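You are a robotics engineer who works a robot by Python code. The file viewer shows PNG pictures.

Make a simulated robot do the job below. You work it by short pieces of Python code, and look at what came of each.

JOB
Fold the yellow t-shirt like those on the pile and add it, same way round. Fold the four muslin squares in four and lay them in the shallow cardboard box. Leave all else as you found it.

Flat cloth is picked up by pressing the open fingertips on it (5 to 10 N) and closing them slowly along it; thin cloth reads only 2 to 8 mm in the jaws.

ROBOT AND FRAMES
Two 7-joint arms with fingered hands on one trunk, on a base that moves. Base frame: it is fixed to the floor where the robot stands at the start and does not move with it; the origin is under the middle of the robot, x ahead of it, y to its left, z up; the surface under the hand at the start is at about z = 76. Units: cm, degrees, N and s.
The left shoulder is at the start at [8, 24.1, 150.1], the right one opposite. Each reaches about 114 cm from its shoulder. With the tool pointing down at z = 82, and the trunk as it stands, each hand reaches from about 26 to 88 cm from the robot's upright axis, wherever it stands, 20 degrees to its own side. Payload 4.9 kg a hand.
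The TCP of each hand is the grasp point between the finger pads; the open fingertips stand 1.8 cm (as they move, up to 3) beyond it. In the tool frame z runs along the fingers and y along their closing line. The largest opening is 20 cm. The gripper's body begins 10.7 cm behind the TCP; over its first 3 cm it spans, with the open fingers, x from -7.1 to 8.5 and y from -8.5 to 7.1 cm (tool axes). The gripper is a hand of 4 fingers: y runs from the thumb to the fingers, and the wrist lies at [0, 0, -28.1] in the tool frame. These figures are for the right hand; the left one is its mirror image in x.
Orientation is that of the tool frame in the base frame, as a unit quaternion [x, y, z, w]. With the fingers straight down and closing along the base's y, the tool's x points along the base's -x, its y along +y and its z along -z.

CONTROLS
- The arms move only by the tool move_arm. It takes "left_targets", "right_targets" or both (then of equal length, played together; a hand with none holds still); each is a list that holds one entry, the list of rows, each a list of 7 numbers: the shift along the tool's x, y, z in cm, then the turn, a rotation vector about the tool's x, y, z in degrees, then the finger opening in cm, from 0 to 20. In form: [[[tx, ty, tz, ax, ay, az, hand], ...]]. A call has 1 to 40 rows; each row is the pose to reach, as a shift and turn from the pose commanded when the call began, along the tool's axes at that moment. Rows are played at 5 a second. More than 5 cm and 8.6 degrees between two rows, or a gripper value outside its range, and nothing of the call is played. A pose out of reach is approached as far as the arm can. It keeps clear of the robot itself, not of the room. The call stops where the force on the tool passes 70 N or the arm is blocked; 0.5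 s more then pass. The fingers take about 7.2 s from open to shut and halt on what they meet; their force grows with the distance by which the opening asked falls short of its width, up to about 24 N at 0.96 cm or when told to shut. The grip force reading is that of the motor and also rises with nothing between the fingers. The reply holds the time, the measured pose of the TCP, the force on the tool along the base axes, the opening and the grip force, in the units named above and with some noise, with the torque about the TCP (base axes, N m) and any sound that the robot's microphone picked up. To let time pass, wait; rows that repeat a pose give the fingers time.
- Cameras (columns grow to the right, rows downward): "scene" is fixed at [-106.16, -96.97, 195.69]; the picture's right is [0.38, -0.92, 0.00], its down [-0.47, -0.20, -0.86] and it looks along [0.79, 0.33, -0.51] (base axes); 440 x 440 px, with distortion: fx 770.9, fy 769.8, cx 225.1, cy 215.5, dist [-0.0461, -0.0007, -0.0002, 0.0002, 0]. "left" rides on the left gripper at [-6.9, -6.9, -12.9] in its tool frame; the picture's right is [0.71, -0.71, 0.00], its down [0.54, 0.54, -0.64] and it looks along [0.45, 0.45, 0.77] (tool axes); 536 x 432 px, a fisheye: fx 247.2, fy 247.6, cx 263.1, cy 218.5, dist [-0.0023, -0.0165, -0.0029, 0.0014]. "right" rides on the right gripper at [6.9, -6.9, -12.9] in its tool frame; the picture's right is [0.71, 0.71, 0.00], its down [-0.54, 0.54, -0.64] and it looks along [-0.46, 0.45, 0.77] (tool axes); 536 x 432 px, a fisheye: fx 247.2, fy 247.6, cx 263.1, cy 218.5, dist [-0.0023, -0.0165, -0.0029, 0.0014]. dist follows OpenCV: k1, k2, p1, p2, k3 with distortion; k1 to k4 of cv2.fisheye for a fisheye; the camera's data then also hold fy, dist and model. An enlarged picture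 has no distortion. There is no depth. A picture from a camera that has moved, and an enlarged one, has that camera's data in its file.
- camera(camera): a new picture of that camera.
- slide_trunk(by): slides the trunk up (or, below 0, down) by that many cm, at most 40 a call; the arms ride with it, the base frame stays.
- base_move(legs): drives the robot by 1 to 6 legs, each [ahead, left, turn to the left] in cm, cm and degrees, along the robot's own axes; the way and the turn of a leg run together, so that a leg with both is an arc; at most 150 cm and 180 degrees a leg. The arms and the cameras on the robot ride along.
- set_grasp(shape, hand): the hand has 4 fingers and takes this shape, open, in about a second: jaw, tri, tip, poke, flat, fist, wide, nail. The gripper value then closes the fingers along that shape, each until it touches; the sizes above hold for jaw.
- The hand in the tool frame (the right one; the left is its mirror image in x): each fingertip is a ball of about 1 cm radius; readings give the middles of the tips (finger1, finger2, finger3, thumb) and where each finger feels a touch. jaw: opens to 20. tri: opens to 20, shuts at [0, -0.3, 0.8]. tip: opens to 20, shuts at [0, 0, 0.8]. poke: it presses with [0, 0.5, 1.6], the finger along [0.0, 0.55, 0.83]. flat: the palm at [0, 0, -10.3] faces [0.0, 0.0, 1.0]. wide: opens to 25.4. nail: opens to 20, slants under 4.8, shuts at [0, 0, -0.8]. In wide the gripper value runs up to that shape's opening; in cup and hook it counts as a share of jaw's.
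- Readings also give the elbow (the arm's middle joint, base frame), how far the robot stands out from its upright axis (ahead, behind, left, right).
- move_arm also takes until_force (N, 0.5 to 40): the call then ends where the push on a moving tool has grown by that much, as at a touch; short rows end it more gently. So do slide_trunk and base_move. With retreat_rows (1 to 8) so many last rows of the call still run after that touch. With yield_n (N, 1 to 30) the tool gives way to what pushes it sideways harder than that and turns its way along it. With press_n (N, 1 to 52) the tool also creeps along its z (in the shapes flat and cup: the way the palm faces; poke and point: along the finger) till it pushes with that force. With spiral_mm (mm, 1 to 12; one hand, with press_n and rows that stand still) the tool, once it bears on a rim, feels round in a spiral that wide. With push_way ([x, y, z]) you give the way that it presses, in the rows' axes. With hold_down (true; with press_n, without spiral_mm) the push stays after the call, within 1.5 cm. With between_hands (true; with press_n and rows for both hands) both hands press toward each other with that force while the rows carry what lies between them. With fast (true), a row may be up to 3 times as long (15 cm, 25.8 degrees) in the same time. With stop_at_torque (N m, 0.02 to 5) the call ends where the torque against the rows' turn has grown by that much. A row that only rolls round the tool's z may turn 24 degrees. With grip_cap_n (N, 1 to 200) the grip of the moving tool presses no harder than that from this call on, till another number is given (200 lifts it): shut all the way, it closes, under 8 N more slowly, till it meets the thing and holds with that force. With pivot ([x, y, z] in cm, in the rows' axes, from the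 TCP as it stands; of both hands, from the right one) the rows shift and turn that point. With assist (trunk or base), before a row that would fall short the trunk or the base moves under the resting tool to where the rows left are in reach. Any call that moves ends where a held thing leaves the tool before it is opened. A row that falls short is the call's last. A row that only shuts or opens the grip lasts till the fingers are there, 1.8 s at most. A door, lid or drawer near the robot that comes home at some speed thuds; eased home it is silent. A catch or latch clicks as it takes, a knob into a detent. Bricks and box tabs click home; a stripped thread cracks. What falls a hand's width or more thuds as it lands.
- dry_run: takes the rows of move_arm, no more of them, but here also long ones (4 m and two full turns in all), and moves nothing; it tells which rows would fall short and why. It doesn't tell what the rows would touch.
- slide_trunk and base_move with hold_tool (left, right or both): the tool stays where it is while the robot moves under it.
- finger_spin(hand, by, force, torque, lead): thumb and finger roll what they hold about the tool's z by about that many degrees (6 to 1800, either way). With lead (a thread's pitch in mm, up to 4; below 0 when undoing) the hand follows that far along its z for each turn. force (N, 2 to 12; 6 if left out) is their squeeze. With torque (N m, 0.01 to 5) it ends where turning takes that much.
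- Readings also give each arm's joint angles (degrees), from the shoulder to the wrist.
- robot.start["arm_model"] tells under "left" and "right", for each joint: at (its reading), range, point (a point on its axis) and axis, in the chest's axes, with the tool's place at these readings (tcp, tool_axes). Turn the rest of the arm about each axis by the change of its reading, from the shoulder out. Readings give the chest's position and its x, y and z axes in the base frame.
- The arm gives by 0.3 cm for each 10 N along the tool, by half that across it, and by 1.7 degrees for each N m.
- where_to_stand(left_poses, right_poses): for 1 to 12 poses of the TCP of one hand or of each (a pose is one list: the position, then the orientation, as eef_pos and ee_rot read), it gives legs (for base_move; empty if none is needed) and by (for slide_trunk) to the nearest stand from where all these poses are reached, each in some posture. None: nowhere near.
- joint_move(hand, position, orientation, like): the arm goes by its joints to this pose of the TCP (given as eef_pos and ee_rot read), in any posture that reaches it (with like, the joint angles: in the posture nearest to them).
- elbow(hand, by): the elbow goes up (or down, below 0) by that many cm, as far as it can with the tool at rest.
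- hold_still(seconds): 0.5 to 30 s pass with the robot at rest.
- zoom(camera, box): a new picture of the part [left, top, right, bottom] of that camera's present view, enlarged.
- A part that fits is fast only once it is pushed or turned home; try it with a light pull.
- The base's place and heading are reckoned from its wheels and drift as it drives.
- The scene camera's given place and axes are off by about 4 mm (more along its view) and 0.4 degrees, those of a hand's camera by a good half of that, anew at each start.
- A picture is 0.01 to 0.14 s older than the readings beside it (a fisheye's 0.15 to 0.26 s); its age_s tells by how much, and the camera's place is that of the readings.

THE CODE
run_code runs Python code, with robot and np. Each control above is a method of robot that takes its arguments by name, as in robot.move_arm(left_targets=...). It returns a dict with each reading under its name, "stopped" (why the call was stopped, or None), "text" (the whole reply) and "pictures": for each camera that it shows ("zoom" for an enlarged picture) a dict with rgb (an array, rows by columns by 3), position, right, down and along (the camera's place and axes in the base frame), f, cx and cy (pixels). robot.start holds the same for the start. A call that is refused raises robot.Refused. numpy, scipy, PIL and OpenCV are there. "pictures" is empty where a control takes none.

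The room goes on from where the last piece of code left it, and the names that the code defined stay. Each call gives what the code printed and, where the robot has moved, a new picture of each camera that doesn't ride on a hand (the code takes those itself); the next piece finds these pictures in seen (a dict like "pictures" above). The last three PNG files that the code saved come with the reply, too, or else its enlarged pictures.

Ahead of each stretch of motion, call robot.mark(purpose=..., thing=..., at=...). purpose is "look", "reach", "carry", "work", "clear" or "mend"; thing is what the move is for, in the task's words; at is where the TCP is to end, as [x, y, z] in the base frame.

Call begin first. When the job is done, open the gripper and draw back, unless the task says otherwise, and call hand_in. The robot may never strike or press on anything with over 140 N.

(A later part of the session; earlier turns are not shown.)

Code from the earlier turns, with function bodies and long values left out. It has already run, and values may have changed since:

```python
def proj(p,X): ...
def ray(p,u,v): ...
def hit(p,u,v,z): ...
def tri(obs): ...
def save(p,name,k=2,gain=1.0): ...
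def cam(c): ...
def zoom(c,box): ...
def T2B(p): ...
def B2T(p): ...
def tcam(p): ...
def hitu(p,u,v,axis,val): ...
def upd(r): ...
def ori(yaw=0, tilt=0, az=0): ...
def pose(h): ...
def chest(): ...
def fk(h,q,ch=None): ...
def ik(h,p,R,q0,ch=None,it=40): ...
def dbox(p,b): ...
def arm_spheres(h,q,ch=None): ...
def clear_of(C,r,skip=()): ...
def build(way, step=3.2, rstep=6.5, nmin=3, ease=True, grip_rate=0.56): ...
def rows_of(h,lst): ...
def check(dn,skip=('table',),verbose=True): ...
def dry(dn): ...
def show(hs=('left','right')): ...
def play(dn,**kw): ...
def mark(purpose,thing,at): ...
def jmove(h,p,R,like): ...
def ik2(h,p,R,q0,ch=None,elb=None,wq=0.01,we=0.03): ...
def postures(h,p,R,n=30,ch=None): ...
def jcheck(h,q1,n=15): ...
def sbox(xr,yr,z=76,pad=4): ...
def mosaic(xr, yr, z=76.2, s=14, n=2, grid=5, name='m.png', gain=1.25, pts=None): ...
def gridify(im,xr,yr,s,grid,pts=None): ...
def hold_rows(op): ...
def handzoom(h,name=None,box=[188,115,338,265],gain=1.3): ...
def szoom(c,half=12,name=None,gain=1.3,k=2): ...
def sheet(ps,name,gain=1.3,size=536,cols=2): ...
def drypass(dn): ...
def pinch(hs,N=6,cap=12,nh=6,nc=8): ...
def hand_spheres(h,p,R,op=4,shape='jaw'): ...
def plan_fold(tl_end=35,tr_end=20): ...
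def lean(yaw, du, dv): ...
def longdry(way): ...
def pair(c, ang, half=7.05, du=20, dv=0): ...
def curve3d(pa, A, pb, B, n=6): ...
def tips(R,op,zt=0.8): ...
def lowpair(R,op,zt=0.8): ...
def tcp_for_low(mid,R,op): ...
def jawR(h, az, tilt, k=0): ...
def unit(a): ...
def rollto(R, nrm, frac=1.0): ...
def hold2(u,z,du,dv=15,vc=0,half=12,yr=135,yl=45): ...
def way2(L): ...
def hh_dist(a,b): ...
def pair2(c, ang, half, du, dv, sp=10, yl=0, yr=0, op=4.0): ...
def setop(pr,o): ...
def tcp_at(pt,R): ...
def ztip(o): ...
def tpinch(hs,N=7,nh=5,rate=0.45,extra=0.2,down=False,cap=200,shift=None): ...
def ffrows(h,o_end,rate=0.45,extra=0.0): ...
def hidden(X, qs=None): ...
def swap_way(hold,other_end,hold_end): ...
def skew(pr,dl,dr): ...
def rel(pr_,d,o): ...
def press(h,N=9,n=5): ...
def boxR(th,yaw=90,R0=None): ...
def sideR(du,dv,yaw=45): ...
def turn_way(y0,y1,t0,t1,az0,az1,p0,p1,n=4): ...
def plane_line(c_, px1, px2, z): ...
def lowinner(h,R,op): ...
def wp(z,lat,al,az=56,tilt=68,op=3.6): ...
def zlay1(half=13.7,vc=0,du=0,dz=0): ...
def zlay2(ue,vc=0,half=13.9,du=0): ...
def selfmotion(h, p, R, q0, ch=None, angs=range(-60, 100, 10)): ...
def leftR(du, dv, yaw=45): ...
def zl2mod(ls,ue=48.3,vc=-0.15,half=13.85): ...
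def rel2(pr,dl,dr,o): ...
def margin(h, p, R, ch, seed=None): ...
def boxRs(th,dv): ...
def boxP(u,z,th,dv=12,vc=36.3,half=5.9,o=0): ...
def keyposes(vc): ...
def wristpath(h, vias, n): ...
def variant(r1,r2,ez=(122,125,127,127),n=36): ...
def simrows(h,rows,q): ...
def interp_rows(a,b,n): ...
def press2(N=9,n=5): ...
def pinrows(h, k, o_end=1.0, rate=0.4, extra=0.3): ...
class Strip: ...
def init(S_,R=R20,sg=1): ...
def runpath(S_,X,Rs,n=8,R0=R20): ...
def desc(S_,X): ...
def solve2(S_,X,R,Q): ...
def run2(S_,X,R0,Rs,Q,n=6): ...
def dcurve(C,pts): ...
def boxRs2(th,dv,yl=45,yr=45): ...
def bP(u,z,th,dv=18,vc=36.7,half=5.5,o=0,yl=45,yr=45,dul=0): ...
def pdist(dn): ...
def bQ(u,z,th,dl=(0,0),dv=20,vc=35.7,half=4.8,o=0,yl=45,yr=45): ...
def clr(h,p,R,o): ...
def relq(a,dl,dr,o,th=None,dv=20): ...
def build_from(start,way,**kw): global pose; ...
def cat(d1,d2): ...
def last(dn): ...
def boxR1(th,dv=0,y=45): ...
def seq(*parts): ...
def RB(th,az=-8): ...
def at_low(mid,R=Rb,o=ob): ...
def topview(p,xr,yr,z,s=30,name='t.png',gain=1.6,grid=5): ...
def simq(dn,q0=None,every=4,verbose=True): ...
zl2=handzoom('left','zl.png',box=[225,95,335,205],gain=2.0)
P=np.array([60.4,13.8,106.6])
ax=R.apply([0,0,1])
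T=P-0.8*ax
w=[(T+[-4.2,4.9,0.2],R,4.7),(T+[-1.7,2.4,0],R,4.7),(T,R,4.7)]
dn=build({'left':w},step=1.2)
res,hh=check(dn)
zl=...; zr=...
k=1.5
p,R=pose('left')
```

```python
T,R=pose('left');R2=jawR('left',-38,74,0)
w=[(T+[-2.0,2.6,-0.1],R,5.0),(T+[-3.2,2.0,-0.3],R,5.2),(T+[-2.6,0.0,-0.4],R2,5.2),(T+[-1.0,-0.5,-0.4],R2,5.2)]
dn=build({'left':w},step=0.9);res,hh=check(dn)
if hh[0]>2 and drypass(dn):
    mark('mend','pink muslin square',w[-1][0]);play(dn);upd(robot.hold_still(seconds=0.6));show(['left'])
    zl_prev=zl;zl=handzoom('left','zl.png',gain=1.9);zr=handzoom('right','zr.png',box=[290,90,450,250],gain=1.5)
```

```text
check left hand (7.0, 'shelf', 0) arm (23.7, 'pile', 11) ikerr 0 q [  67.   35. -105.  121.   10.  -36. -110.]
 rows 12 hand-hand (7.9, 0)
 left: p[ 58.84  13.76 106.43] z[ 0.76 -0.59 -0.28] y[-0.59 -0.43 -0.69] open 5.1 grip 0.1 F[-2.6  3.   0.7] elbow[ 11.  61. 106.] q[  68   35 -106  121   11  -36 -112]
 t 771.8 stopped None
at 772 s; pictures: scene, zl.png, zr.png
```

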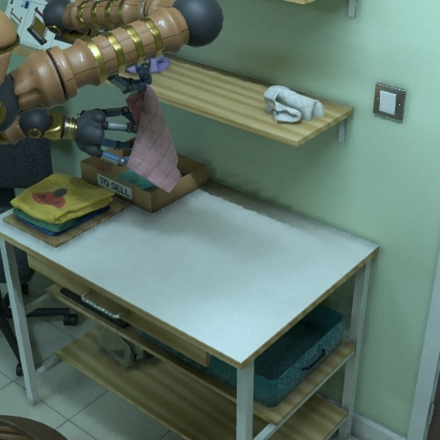

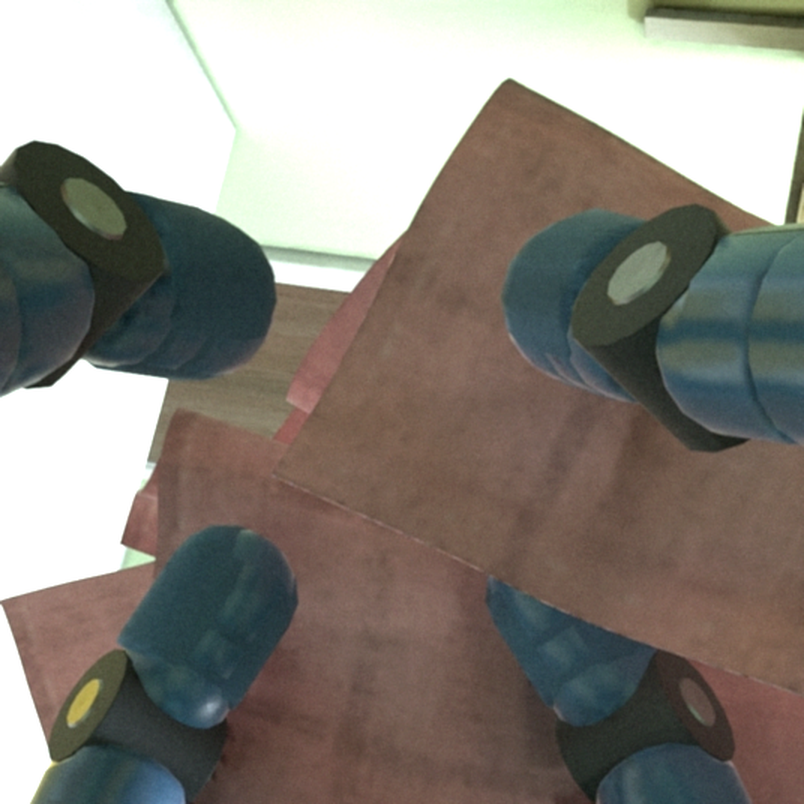

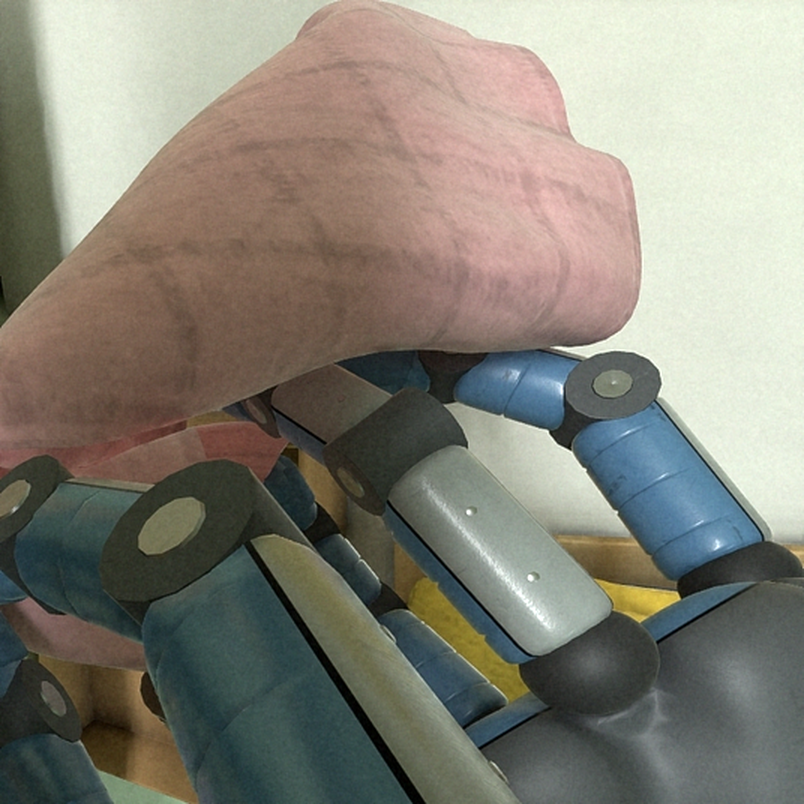

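```python
X,e=tri([(zl,274/k,475/k),(zr,287/k,437/k)]);print(X,e)
p,R=pose('left');print(p+0.8*R.apply([0,0,1]));print((p+tips(R,5.1)).round(1))
for uv in [(274,475),(400,530),(490,578),(650,650),(400,240)]:
    o,d=ray(zl,uv[0]/k,uv[1]/k);print(uv,[(o+d*(v-o[1])/d[1]).round(1).tolist() for v in (14,13,12)])
```

```text
[ 59.1   13.61 104.61] [0.18, 0.18]
[ 59.44880631  13.28385743 106.20969324]
[[ 58.4  10.9 108.6]
 [ 57.4  11.8 103.8]
 [ 60.5  15.7 103.8]
 [ 61.5  14.8 108.6]]
(274, 475) [[58.8, 14.0, 104.7], [59.1, 13.0, 104.3], [59.3, 12.0, 104.0]]
(400, 530) [[58.4, 14.0, 106.6], [58.6, 13.0, 106.3], [58.8, 12.0, 106.1]]
(490, 578) [[58.0, 14.0, 107.9], [58.2, 13.0, 107.7], [58.3, 12.0, 107.6]]
(650, 650) [[57.4, 14.0, 110.0], [57.6, 13.0, 110.0], [57.7, 12.0, 110.0]]
(400, 240) [[62.5, 14.0, 105.7], [62.9, 13.0, 105.4], [63.4, 12.0, 105.1]]
at 772 s; pictures: none, as the robot has not moved
```

```python
def closeon(h,p,R,o0,step=1.0):
    dn=build({h:[(p,R,o0)]},step=step,rstep=4,nmin=2,ease=False);dn[h]+=[(np.array(p,float),R,float(o)) for o in list(np.arange(o0-0.6,1.0,-0.6))+[0,0]];return dn
p,R=pose('left');dn=closeon('left',p+[1.05,0.3,0.5],R,4.3,0.5)
mark('reach','pink muslin square',dn['left'][-1][0]);play(dn);show()
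zl=handzoom('left','zl.png',gain=1.9)
```

```text
left: p[ 59.89  14.03 106.97] z[ 0.75 -0.6  -0.28] y[-0.59 -0.43 -0.69] open 1.77 grip 23.8 F[-2.6  3.8  0.3] elbow[ 12.  61. 106.] q[  66   36 -104  120   12  -36 -111]
 right: p[ 58.04  11.   124.  ] z[ 0.66 -0.25 -0.71] y[-0.22  0.83 -0.5 ] open 1.41 grip 10.9 F[ 1.2 -2.9  1. ] elbow[ 40. -23. 151.] q[  24  101  -95  122   56 -102  -19]
 t 775.9 stopped None
at 776 s; pictures: scene, zl.png
```

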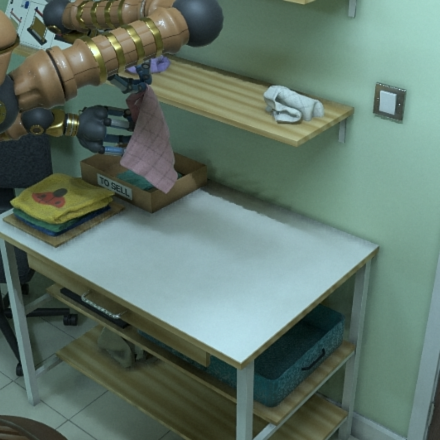

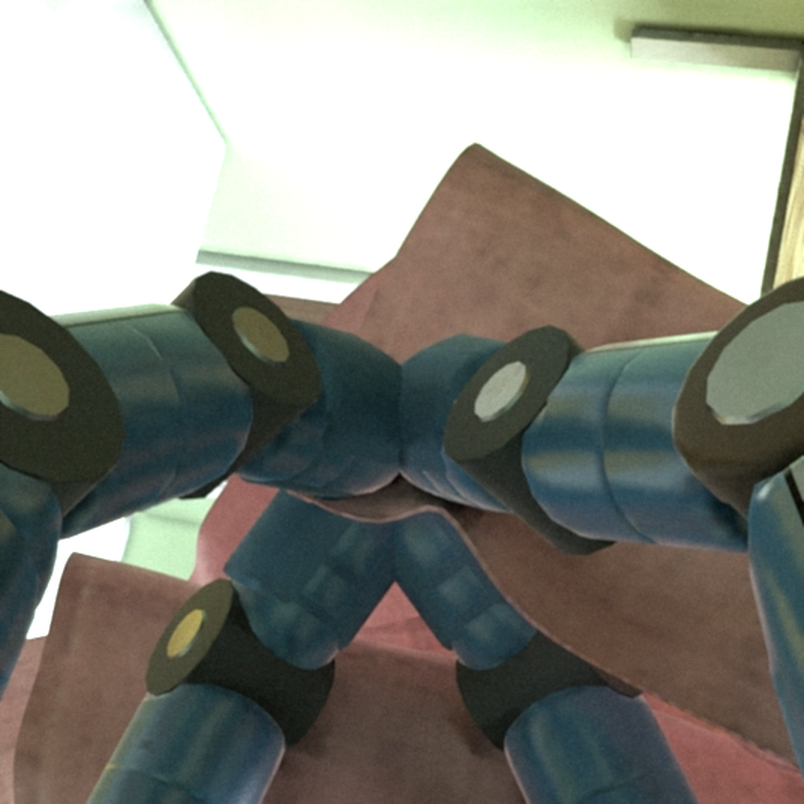

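```python
pl,Rl=pose('left');pr,Rr=pose('right')
R1=jawR('right',20,55,0);R2=jawR('right',50,66,0)
Lh=jawR('left',-40,62,0)
d1=build({'left':[((58.5,14,111),jawR('left',-38,70,0),0),((56,13,118),jawR('left',-39,66,0),0)],'right':[((57.5,4,122),jawR('right',-5,48,0),0),((56,-1,116),R1,0)]},step=2.2)
d2=build_from(last(d1),{'left':[((55.5,12.6,119.5),jawR('left',-39,65,0),0),((54,10,126),Lh,0)],'right':[((55.7,-1.5,115.5),R1,4.4),((47,-13,104),R2,4.5)]},step=2.6,grip_rate=1.2)
dn=cat(d1,d2);res,hh=check(dn);simq(dn,every=5);print(pdist(d1));print(drypass(dn))
```

```text
check left hand (8.2, 'shelf', 0) arm (20.5, 'chair', 22) ikerr 0 q [ 40.  54. -76. 136.  30. -76. -98.]
 check right hand (10.2, 'shelf', 13) arm (24.5, 'upshelf', 0) ikerr 0 q [  91.   84. -127.  122.  -11.   10.  -65.]
 rows 23 hand-hand (4.3, 4)
 sim left margin 11 err 0.0 [[60, 40, -97, 127, 17, -49, -109], [53, 45, -89, 133, 22, -61, -105], [50, 46, -86, 134, 24, -65, -103], [43, 51, -79, 136, 28, -72, -100], [40, 54, -76, 136, 30, -76, -98]]
 sim right margin 8 err 0.0 [[45, 100, -100, 136, 41, -82, -32], [62, 96, -112, 139, 18, -53, -47], [65, 96, -113, 139, 15, -49, -48], [83, 89, -123, 130, -5, -10, -59], [91, 84, -127, 122, -11, 10, -65]]
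[16.8 16.1 15.4 14.8 14.2 13.6 13.2 13.1 13.4 13.6]
True
at 776 s; pictures: scene
```

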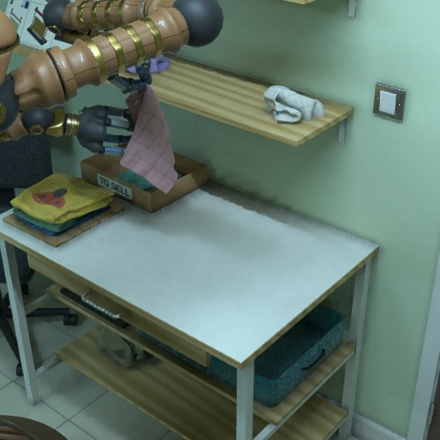

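```python
R2=jawR('right',28,60,0)
d2=build_from(last(d1),{'left':[((55.5,12.6,119.5),jawR('left',-39,65,0),0),((54,10,126),Lh,0)],'right':[((55.7,-1.5,115.5),R1,4.4),((46,-8,106),R2,4.5)]},step=2.6,grip_rate=1.2)
dn=cat(d1,d2);res,hh=check(dn);simq(dn,every=50)
if drypass(dn):
    mark('work','pink muslin square',(54,10,126));play(dn);upd(robot.hold_still(seconds=1.5));show()
    pR=tcam(cam('right'));save(pR,'R.png',1.6,1.3);pL=tcam(cam('left'));save(pL,'L.png',1.6,1.3);zs=szoom((54,9,103),24,'zs.png')
```

```text
check left hand (8.2, 'shelf', 0) arm (20.5, 'chair', 21) ikerr 0 q [ 40.  54. -76. 136.  30. -76. -98.]
 check right hand (10.2, 'shelf', 14) arm (24.5, 'upshelf', 0) ikerr 0 q [  85.   85. -130.  141.  -11.  -34.  -54.]
 rows 22 hand-hand (4.3, 4)
 sim left margin 11 err 0.0 [[40, 54, -76, 136, 30, -76, -98]]
 sim right margin 6 err 0.0 [[85, 85, -130, 141, -11, -34, -54]]
 left: p[ 54.06  10.06 126.01] z[ 0.68 -0.56 -0.47] y[-0.71 -0.34 -0.62] open 1.77 grip 23.9 F[-2.   2.   0.7] elbow[ 28.  61. 117.] q[ 41  54 -76 137  30 -76 -97]
 right: p[ 46.13  -7.99 105.89] z[ 0.76  0.41 -0.49] y[-0.64  0.46 -0.61] open 4.32 grip 0.0 F[ 1.4 -2.9  1.7] elbow[  5. -53. 136.] q[  85   85 -130  141  -12  -34  -53]
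 t 783.4 stopped None
at 786 s; pictures: scene, R.png, L.png, zs.png
```

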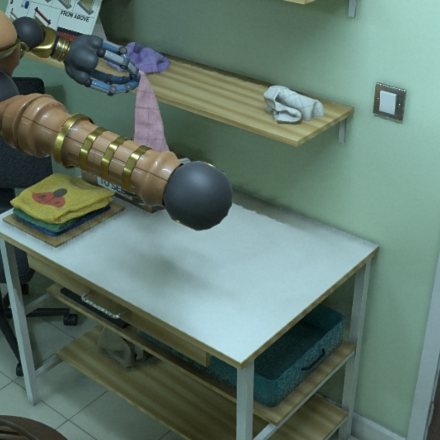

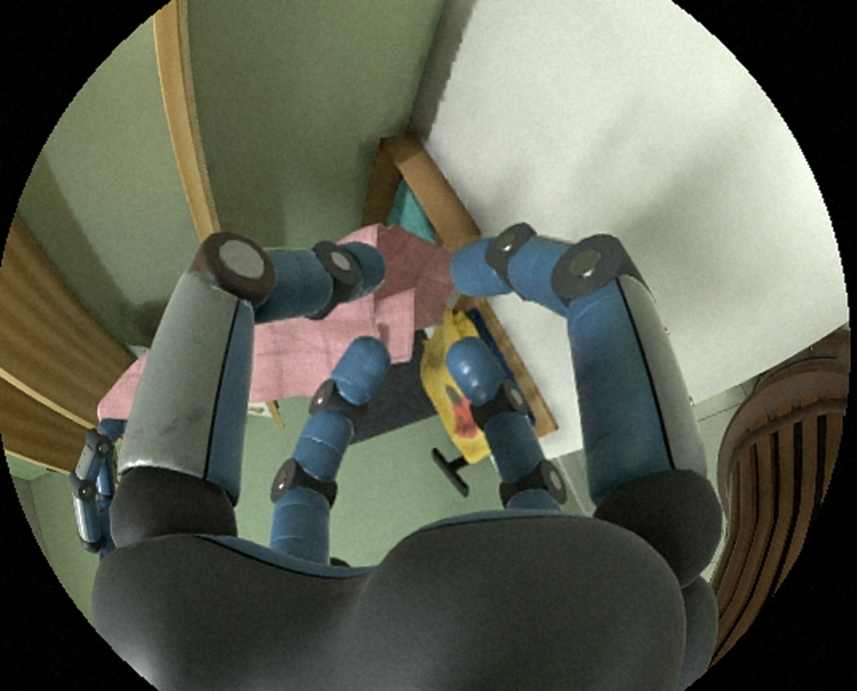

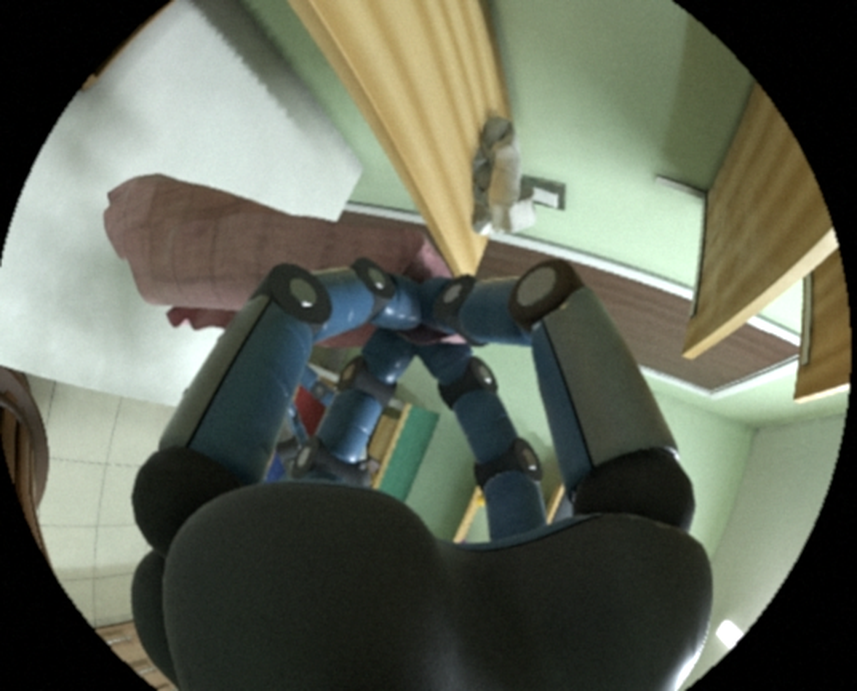

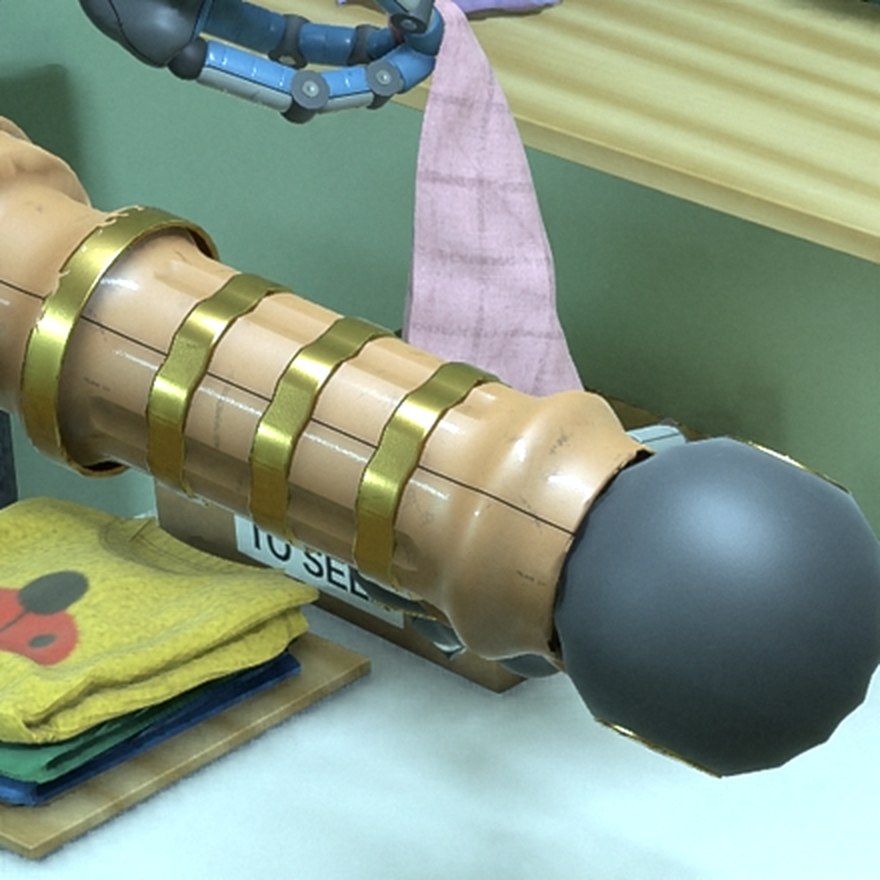

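```python
zr=handzoom('right','zr.png',box=[180,120,310,250],gain=1.5)
zl=handzoom('left','zl.png',box=[55,95,185,225],gain=1.8)
```

```text
at 786 s; pictures: zr.png, zl.png
```

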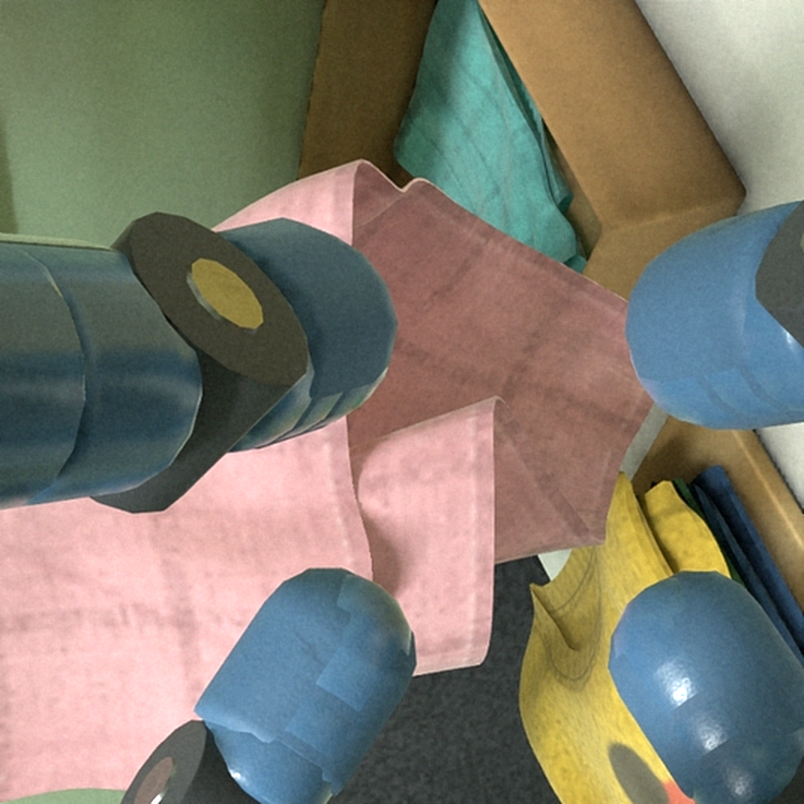

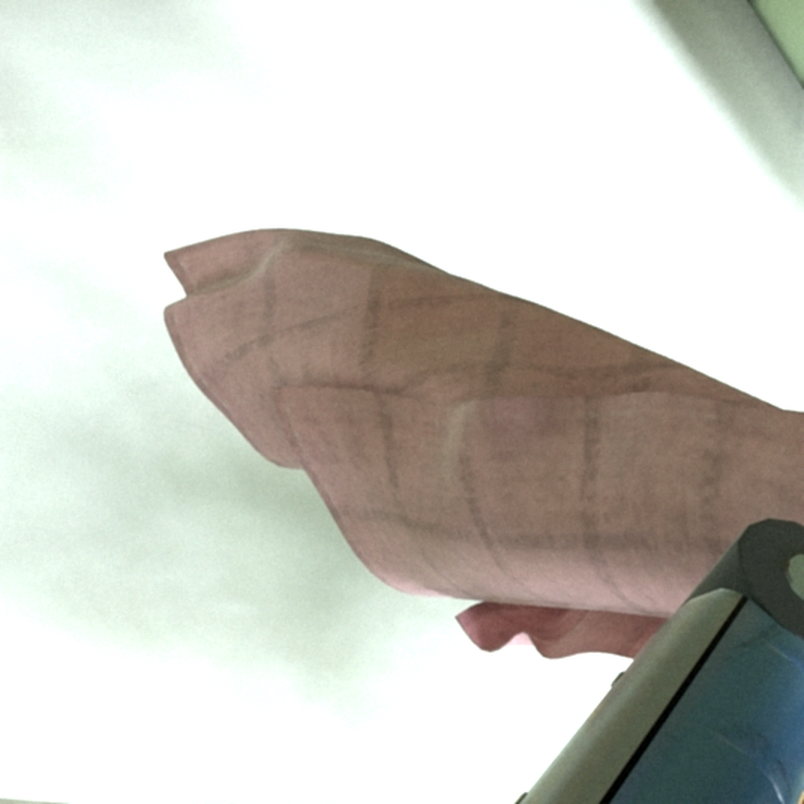

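```python
k=1.5
for uv in [(457,617),(490,650),(277,386),(395,590)]:
    for z in (95,96.5,98):
        X=hit(zl,uv[0]/k,uv[1]/k,z);print(uv,X.round(1),(proj(zr,[X])*k).round())
for uv in [(358,160),(352,470),(372,570),(495,400),(485,660),(603,543)]:
    print(uv,[hit(zr,uv[0]/k,uv[1]/k,z).round(1).tolist() for z in (93,95,97,99)])
zr2=handzoom('right','zr.png',box=[130,170,270,310],gain=1.5)
```

```text
(457, 617) [49.2  1.3 95. ] [[800. 464.]]
(457, 617) [49.3  2.3 96.5] [[724. 503.]]
(457, 617) [49.4  3.2 98. ] [[649. 541.]]
(490, 650) [48.3 -0.6 95. ] [[865. 454.]]
(490, 650) [48.4  0.4 96.5] [[780. 496.]]
(490, 650) [48.5  1.4 98. ] [[697. 538.]]
(277, 386) [54.8 10.  95. ] [[572. 455.]]
(277, 386) [54.7 10.6 96.5] [[522. 486.]]
(277, 386) [54.6 11.2 98. ] [[472. 516.]]
(395, 590) [49.5  3.9 95. ] [[748. 513.]]
(395, 590) [49.6  4.8 96.5] [[679. 547.]]
(395, 590) [49.7  5.6 98. ] [[611. 580.]]
(358, 160) [[71.6, 17.2, 93.0], [68.4, 13.1, 95.0], [65.2, 9.0, 97.0], [62.0, 4.9, 99.0]]
(352, 470) [[67.4, 32.6, 93.0], [64.7, 26.9, 95.0], [61.9, 21.2, 97.0], [59.1, 15.5, 99.0]]
(372, 570) [[64.0, 36.3, 93.0], [61.6, 30.2, 95.0], [59.2, 24.1, 97.0], [56.8, 18.1, 99.0]]
(495, 400) [[60.5, 16.6, 93.0], [58.5, 12.6, 95.0], [56.4, 8.5, 97.0], [54.3, 4.5, 99.0]]
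(485, 660) [[55.6, 28.4, 93.0], [54.1, 23.1, 95.0], [52.6, 17.9, 97.0], [51.0, 12.6, 99.0]]
(603, 543) [[53.8, 14.7, 93.0], [52.4, 10.9, 95.0], [51.1, 7.0, 97.0], [49.7, 3.2, 99.0]]
at 786 s; pictures: zr.png
```

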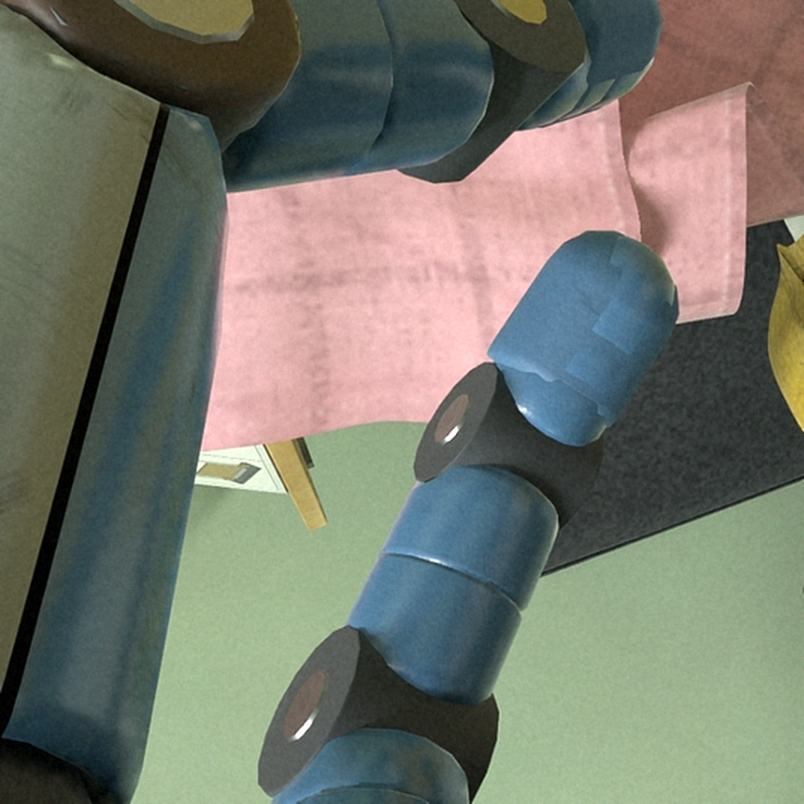

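```python
def match(pa,FA,pb,FB,ka=1.5,kb=1.5,tol=0.45):
    for a in FA:
        for b in FB:
            X,e=tri([(pa,a[0]/ka,a[1]/ka),(pb,b[0]/kb,b[1]/kb)])
            if e[0]<tol: print(a,b,X.round(1),e[0])
match(zl,[(165,255),(165,310),(277,386),(395,590),(457,617),(490,650),(300,468),(550,657),(280,230)],zr,[(358,160),(415,180),(495,400),(485,660),(603,543),(650,400),(385,690)])
print(np.round(zr['position'],1),np.round(zl['position'],1))
curve3d(zs,np.array([(440,20),(425,110),(412,230),(402,340)])/2,pR,np.array([(100,415),(170,410),(250,401),(300,396),(330,397)])/1.6,4)
```

```text
(165, 255) (650, 400) [57.2 12.3 90.4] 0.38
(165, 310) (650, 400) [56.1 11.6 90.9] 0.31
(277, 386) (650, 400) [55.1  9.  92.6] 0.09
(395, 590) (485, 660) [ 49.6   7.4 101. ] 0.18
(395, 590) (603, 543) [50.   5.4 97.9] 0.43
(395, 590) (385, 690) [ 50.    8.5 103.1] 0.03
(457, 617) (485, 660) [ 49.3   5.6 101.6] 0.35
(457, 617) (603, 543) [49.7  3.6 98.8] 0.21
(457, 617) (385, 690) [ 49.6   6.8 103.6] 0.14
(490, 650) (485, 660) [ 48.7   4.3 102.1] 0.16
(490, 650) (603, 543) [49.   2.3 99.5] 0.37
(490, 650) (385, 690) [ 49.1   5.6 104. ] 0.02
(300, 468) (603, 543) [52.2  9.  96. ] 0.38
(550, 657) (603, 543) [ 49.    0.7 100.3] 0.17
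(550, 657) (385, 690) [ 49.1   4.  104.5] 0.43
[ 40.8 -22.  112.2] [ 51.5  24.9 132. ]
[220.  10.] 3 (array([ 54.67,   7.98, 127.36]), [0.01, 0.01])
[212.  63.] 40 (array([ 53.33,   8.34, 121.86]), [0.02, 0.02])
[206. 116.] 81 (array([ 51.93,   8.26, 116.34]), [0.01, 0.01])
[201. 170.] 126 (array([ 50.39,   7.93, 110.82]), [0.02, 0.02])
at 786 s; pictures: none, as the robot has not moved
```

```python
pl,Rl=pose('left')
wl=[((53,9,122),ori(110,45,-42),0),((52,8,119),ori(150,33,-42),0),((52,8,118),ori(215,30,-42),0)]
wr=[((45,-8,103),jawR('right',28,62,0),4.5),((44,-7,100),jawR('right',30,66,0),4.5),((44,-6,98),jawR('right',30,68,0),4.5)]
dn=build({'left':wl,'right':wr},step=2.0);res,hh=check(dn);q=simq(dn,every=5);print(drypass(dn));print(hidden((55,4,96),q))
```

```text
check left hand (14.8, 'shelf', 18) arm (19.1, 'chair', 4) ikerr 0 q [  10.   42.  -46.  121.   35. -114.    7.]
 check right hand (20.6, 'shelf', 0) arm (30.4, 'table', 21) ikerr 0 q [  96.   67. -139.  131.  -32.  -23.  -57.]
 rows 22 hand-hand (17.2, 6)
 sim left margin 1 err 0.0 [[30, 55, -69, 129, 42, -92, -79], [22, 51, -62, 124, 43, -103, -52], [17, 47, -55, 123, 40, -109, -26], [11, 42, -47, 122, 36, -113, 0], [10, 42, -46, 121, 35, -114, 7]]
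 sim right margin 7 err 0.0 [[89, 78, -135, 138, -20, -31, -55], [93, 73, -137, 135, -27, -26, -56], [95, 70, -138, 133, -30, -24, -56], [96, 68, -139, 131, -32, -23, -57], [96, 67, -139, 131, -32, -23, -57]]
True
6.1
at 786 s; pictures: scene
```

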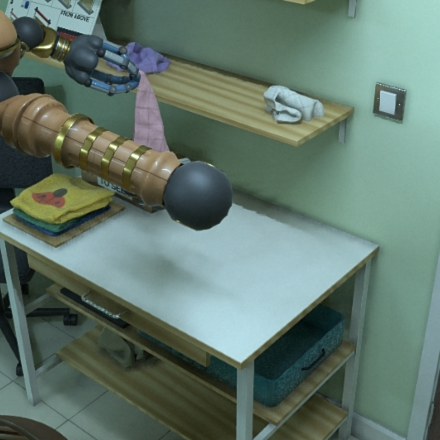

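```python
wl=[((53,9,122),ori(110,46,-44),0),((52,8,119),ori(150,36,-48),0),((52,8,118),ori(215,33,-52),0)]
wr=[((45,-8,103),jawR('right',27,62,0),4.5),((44.5,-7.5,100),jawR('right',26,65,0),4.5),((44,-7,98),jawR('right',25,67,0),4.5)]
dn=build({'left':wl,'right':wr},step=2.0);res,hh=check(dn);q=simq(dn,every=50)
if drypass(dn):
    mark('work','pink muslin square',wl[-1][0]);play(dn);upd(robot.hold_still(seconds=1.5));show()
    pR=tcam(cam('right'));save(pR,'R.png',1.6,1.3);pL=tcam(cam('left'));save(pL,'L.png',1.6,1.3);zs=szoom((53,6,98),20,'zs.png')
```

```text
check left hand (14.3, 'shelf', 20) arm (19.1, 'chair', 5) ikerr 0 q [  13.   40.  -45.  122.   40. -110.    6.]
 check right hand (20.6, 'shelf', 0) arm (31.1, 'table', 22) ikerr 0 q [  96.   67. -140.  133.  -32.  -29.  -56.]
 rows 23 hand-hand (17.3, 6)
 sim left margin 5 err 0.0 [[13, 40, -45, 122, 40, -110, 6]]
 sim right margin 7 err 0.0 [[96, 67, -140, 133, -32, -29, -56]]
 left: p[ 51.97   7.99 118.03] z[ 0.33 -0.43 -0.84] y[ 0.47 -0.7   0.54] open 1.65 grip 24.1 F[-1.3  2.   0.5] elbow[ 31.  49. 114.] q[  22   47  -57  123   47 -104   13]
 right: p[43.98 -7.01 98.02] z[ 0.84  0.39 -0.39] y[-0.55  0.52 -0.65] open 4.32 grip 0.1 F[ 1.1 -2.5  1.8] elbow[ -4. -49. 123.] q[  96   67 -141  134  -32  -31  -56]
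 t 792.9 stopped None
at 794 s; pictures: scene, R.png, L.png, zs.png
```

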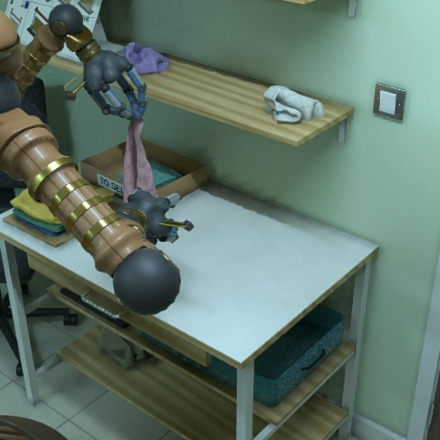

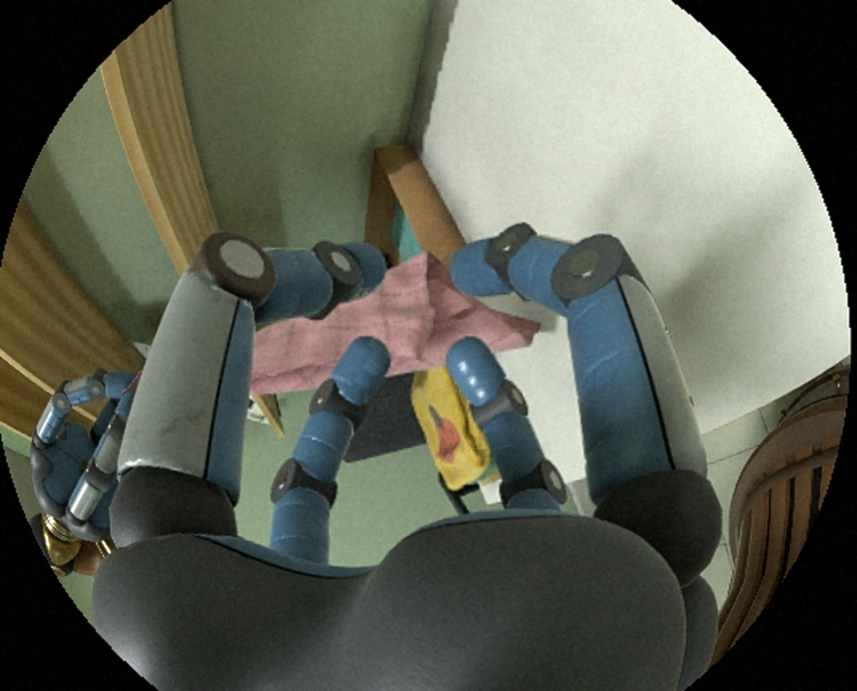

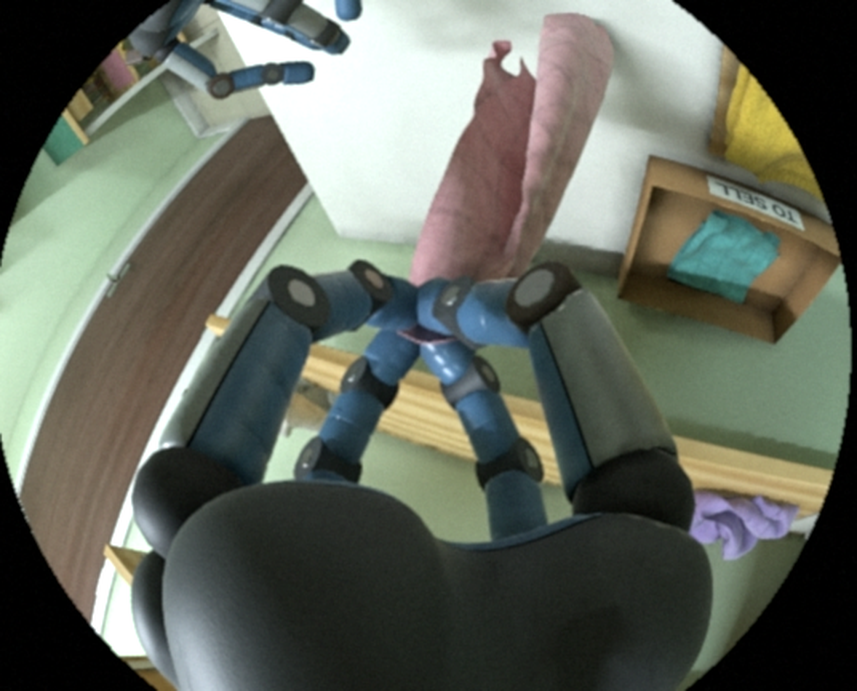

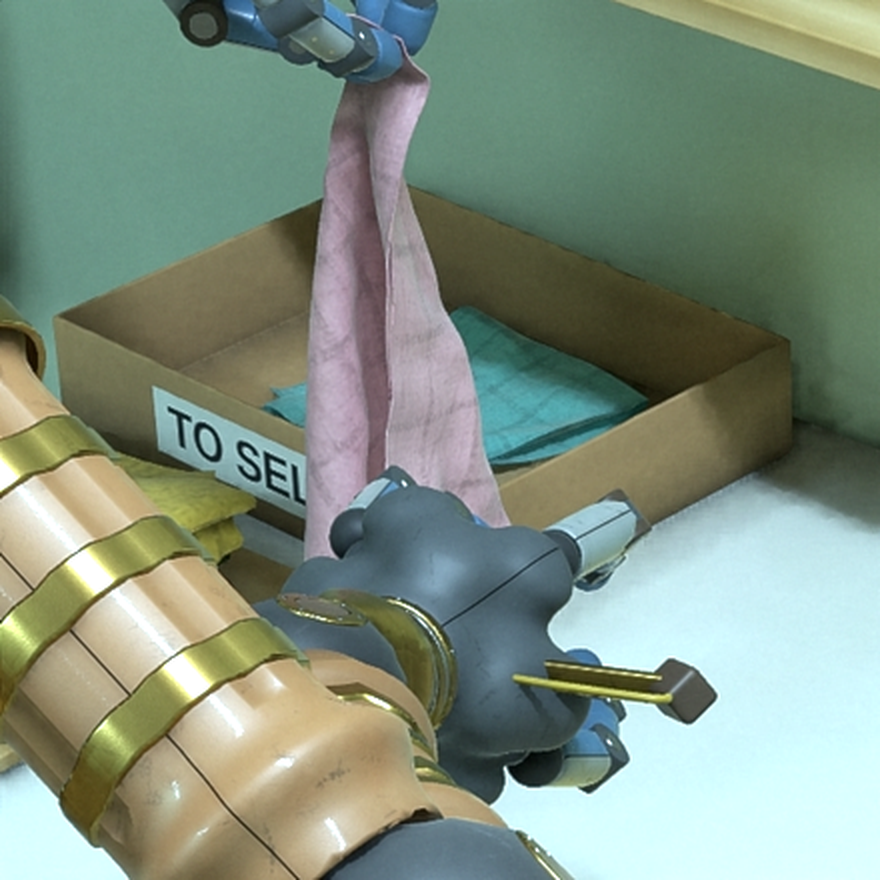

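```python
zr=handzoom('right','zr.png',box=[205,125,345,265],gain=1.5)
zl=handzoom('left','zl.png',box=[265,2,395,132],gain=1.4)
```

```text
at 794 s; pictures: zr.png, zl.png
```

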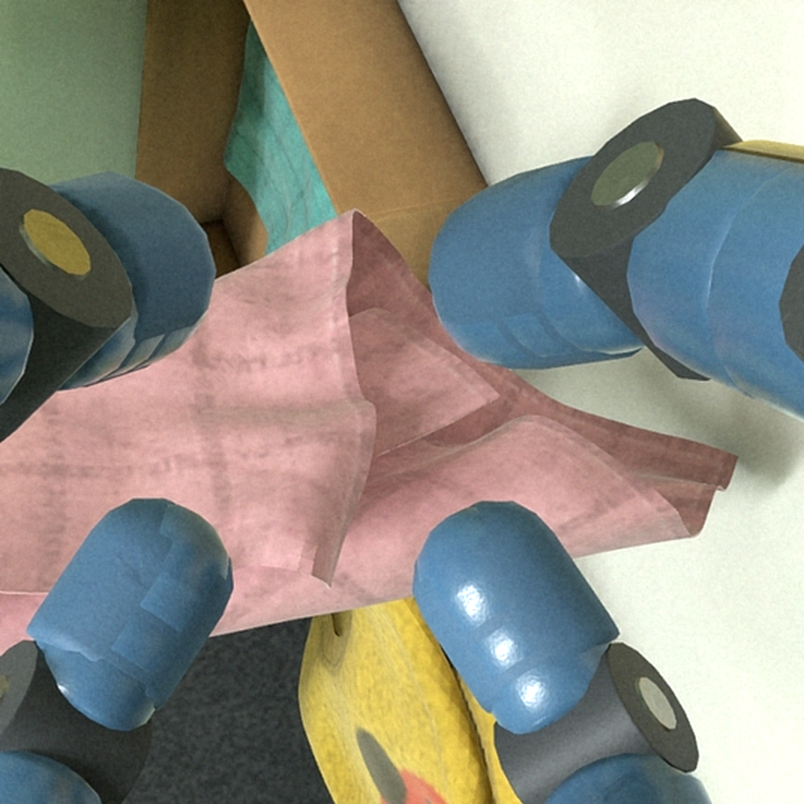

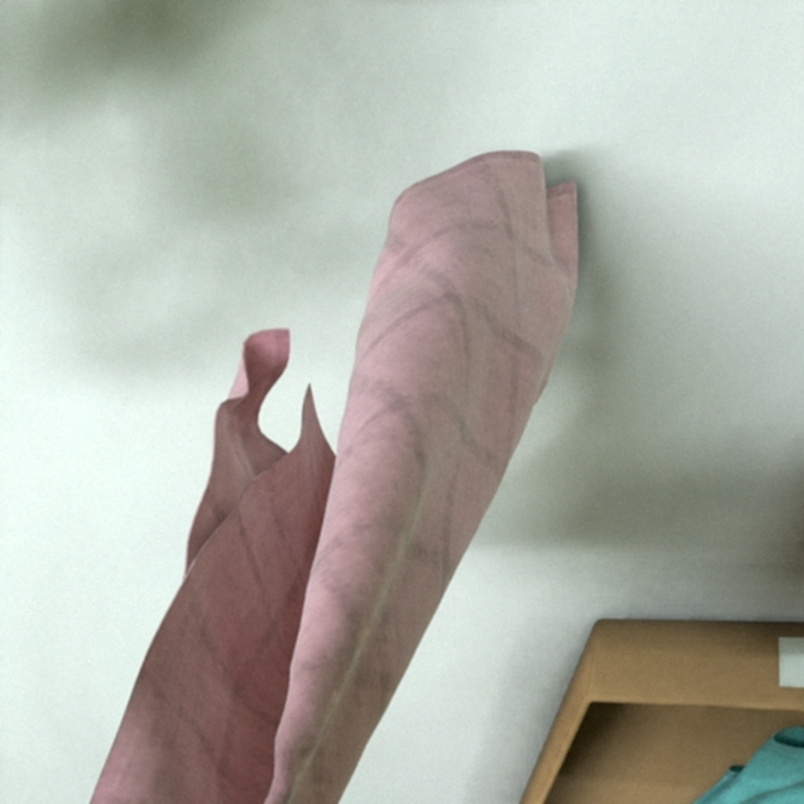

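```python
k=1.5
print('Q2',tri([(zr,331/k,585/k),(zl,289/k,329/k)]))
print('Q1',tri([(zr,498/k,397/k),(zl,310/k,383/k)]))
print('low',tri([(zr,737/k,458/k),(zl,576/k,182/k)]))
print('bottom hem');curve3d(zr,np.array([(331,585),(345,540),(365,480),(376,430),(370,402),(352,350),(347,290),(355,212)])/k,zl,np.array([(289,329),(288,360),(268,395),(258,420),(265,437),(290,455),(330,480),(380,520)])/k,8)
print('vert hem');curve3d(zs,np.array([(388,470),(387,400),(388,300),(392,230),(403,170)])/2,zl,np.array([(289,329),(250,335),(243,350),(247,390),(222,403),(212,470),(190,540),(185,580),(140,675),(92,803)])/k,5)
curve3d(zr,np.array([(331,585),(310,572),(240,566),(120,575),(0,592)])/k,zl,np.array([(289,329),(250,335),(243,350),(247,390),(222,403),(212,470),(190,540),(185,580)])/k,6)
print('cone');curve3d(zr,np.array([(385,470),(480,440),(535,415),(620,465),(697,537)])/k,zl,np.array([(335,455),(358,340),(395,200),(490,153),(540,155)])/k,5)
```

```text
Q2 (array([48.08,  6.92, 93.93]), [0.19, 0.19])
Q1 (array([51.6 ,  6.33, 87.98]), [0.18, 0.18])
low (array([50.9 , 14.  , 76.58]), [0.13, 0.13])
bottom hem
[221. 390.] 0 (array([48.08,  6.92, 93.93]), [0.19, 0.19])
[232. 355.] 10 (array([48.96,  6.64, 93.08]), [0.01, 0.01])
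[243. 320.] 29 (array([49.95,  6.13, 92.34]), [0.0, 0.0])
[250. 285.] 49 (array([50.94,  5.43, 91.81]), [0.0, 0.0])
[240. 250.] 100 (array([53.41,  7.07, 90.89]), [0.0, 0.0])
[233. 214.] 149 (array([56.38,  9.5 , 89.39]), [0.24, 0.24])
[233. 178.] 149 (array([57.35,  9.14, 88.67]), [0.83, 0.83])
[237. 141.] 149 (array([58.31,  8.76, 87.82]), [1.38, 1.38])
vert hem
[194. 235.] 44 (array([49.16,  5.74, 98.36]), [0.01, 0.01])
[194. 197.] 67 (array([ 49.72,   6.07, 101.85]), [0.02, 0.02])
[194. 160.] 93 (array([ 50.3 ,   6.3 , 105.32]), [0.02, 0.02])
[196. 122.] 122 (array([ 50.72,   6.21, 108.91]), [0.01, 0.01])
[202.  85.] 149 (array([ 51.43,   6.13, 112.03]), [0.27, 0.27])
[221. 390.] 0 (array([48.08,  6.92, 93.93]), [0.19, 0.19])
[178. 379.] 32 (array([48.3 ,  5.85, 95.5 ]), [0.01, 0.01])
[134. 379.] 56 (array([48.69,  5.81, 96.99]), [0.0, 0.0])
[ 89. 383.] 76 (array([48.99,  5.8 , 98.46]), [0.01, 0.01])
[ 44. 388.] 94 (array([49.3 ,  6.02, 99.9 ]), [0.0, 0.0])
[  0. 395.] 112 (array([ 49.54,   6.09, 101.34]), [0.01, 0.01])
cone
[257. 313.] 24 (array([51.1 ,  8.24, 90.85]), [0.0, 0.0])
[315. 295.] 35 (array([51.13,  7.95, 88.36]), [0.01, 0.01])
[369. 284.] 48 (array([50.91,  7.76, 86.  ]), [0.01, 0.01])
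[420. 317.] 81 (array([49.06,  8.1 , 84.35]), [0.0, 0.0])
[465. 358.] 132 (array([48.1 , 11.15, 81.39]), [0.27, 0.27])
at 794 s; pictures: none, as the robot has not moved
```

```python
P=np.array([50.1,5.9,94.7]);R=jawR('right',16,72,0);ax=R.apply([0,0,1]);T=P-0.8*ax
w=[(T+[-6.2,-3.5,1.0],jawR('right',19,70,0),4.3),(T+[-4.2,-0.2,0.2],R,4.3),(T,R,4.3)]
dn=build({'right':w},step=1.6);res,hh=check(dn);simq(dn,every=50);print([r[0].round(1).tolist() for r in dn['right']])
if hh[0]>2 and drypass(dn):
    mark('reach','pink muslin square',T);play(dn);upd(robot.hold_still(seconds=0.6));show(['right'])
    zr=handzoom('right','zr.png',gain=1.5);zl=handzoom('left','zl.png',box=[265,2,395,132],gain=1.4)
```

```text
check right hand (21.3, 'pile', 11) arm (25.1, 'table', 13) ikerr 1.7 q [  83.   45. -139.  124.  -41.  -49.  -57.]
 rows 14 hand-hand (15.5, 13)
 sim right margin 1 err 1.7 [[83, 45, -139, 124, -41, -49, -57]]
[[43.8, -6.3, 97.9], [43.6, -4.8, 97.5], [43.4, -3.4, 97.2], [43.3, -2.0, 96.9], [43.2, -0.7, 96.6], [43.2, 0.6, 96.3], [43.2, 1.9, 96.0], [43.4, 3.2, 95.7], [44.1, 4.7, 95.4], [45.1, 5.5, 95.2], [46.2, 5.6, 95.1], [47.6, 5.7, 95.0], [48.8, 5.7, 95.0], [49.4, 5.7, 94.9]]
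DRY: right hand would fall short: row 8 (row 8: joint 3 at its end (1 is at the shoulder); short by 1.4 cm and 1.0 degrees; another posture of the arm reaches the last pose; with assist the robot looks for a place from which the rows are in reach)
right fingertips at the last pose, as now bent (base frame): [[49.0, -10.7, 92.5], [49.0, -6.1, 92.4], [50.4, -6.1, 96.7], [50.4, -10.7, 96.8]]
at 794 s; pictures: scene
```

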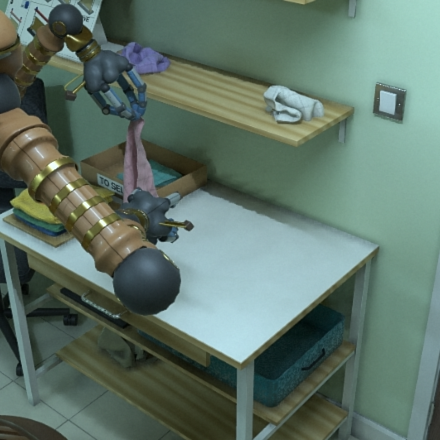

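```python
for az,t in [(24,70),(28,70),(32,70)]:
    R=jawR('right',az,t,0);ax=R.apply([0,0,1]);T=P-0.8*ax
    w=[(T+[-4.8,-3.0,0.9],R,4.4),(T+[-3.6,-0.3,0.2],R,4.4),(T,R,4.4)]
    dn=build({'right':w},step=1.6);simq(dn,every=50);ok=drypass(dn)
    if ok:break
res,hh=check(dn);print(az,(T+tips(R,4.4)).round(1))
if ok and hh[0]>2:
    mark('reach','pink muslin square',T);play(dn);upd(robot.hold_still(seconds=0.6));show(['right'])
    zr=handzoom('right','zr.png',gain=1.5);zl=handzoom('left','zl.png',box=[265,2,395,132],gain=1.4)
```

```text
sim right margin 3 err 0.0 [[84, 50, -137, 125, -33, -40, -62]]
 check right hand (22.4, 'pile', 10) arm (25.5, 'table', 12) ikerr 0 q [  84.   50. -137.  125.  -33.  -40.  -62.]
 rows 13 hand-hand (15.4, 12)
24 [[50.3  3.5 92.6]
 [48.5  7.7 92.6]
 [49.9  8.3 96.8]
 [51.7  4.1 96.8]]
 right: p[49.42  5.59 94.93] z[ 0.86  0.38 -0.35] y[-0.51  0.55 -0.66] open 4.32 grip 0.1 F[ 1.6 -2.2  2.5] elbow[  5. -40. 112.] q[  83   50 -137  125  -33  -41  -62]
 t 797.5 stopped None
at 798 s; pictures: scene, zr.png, zl.png
```

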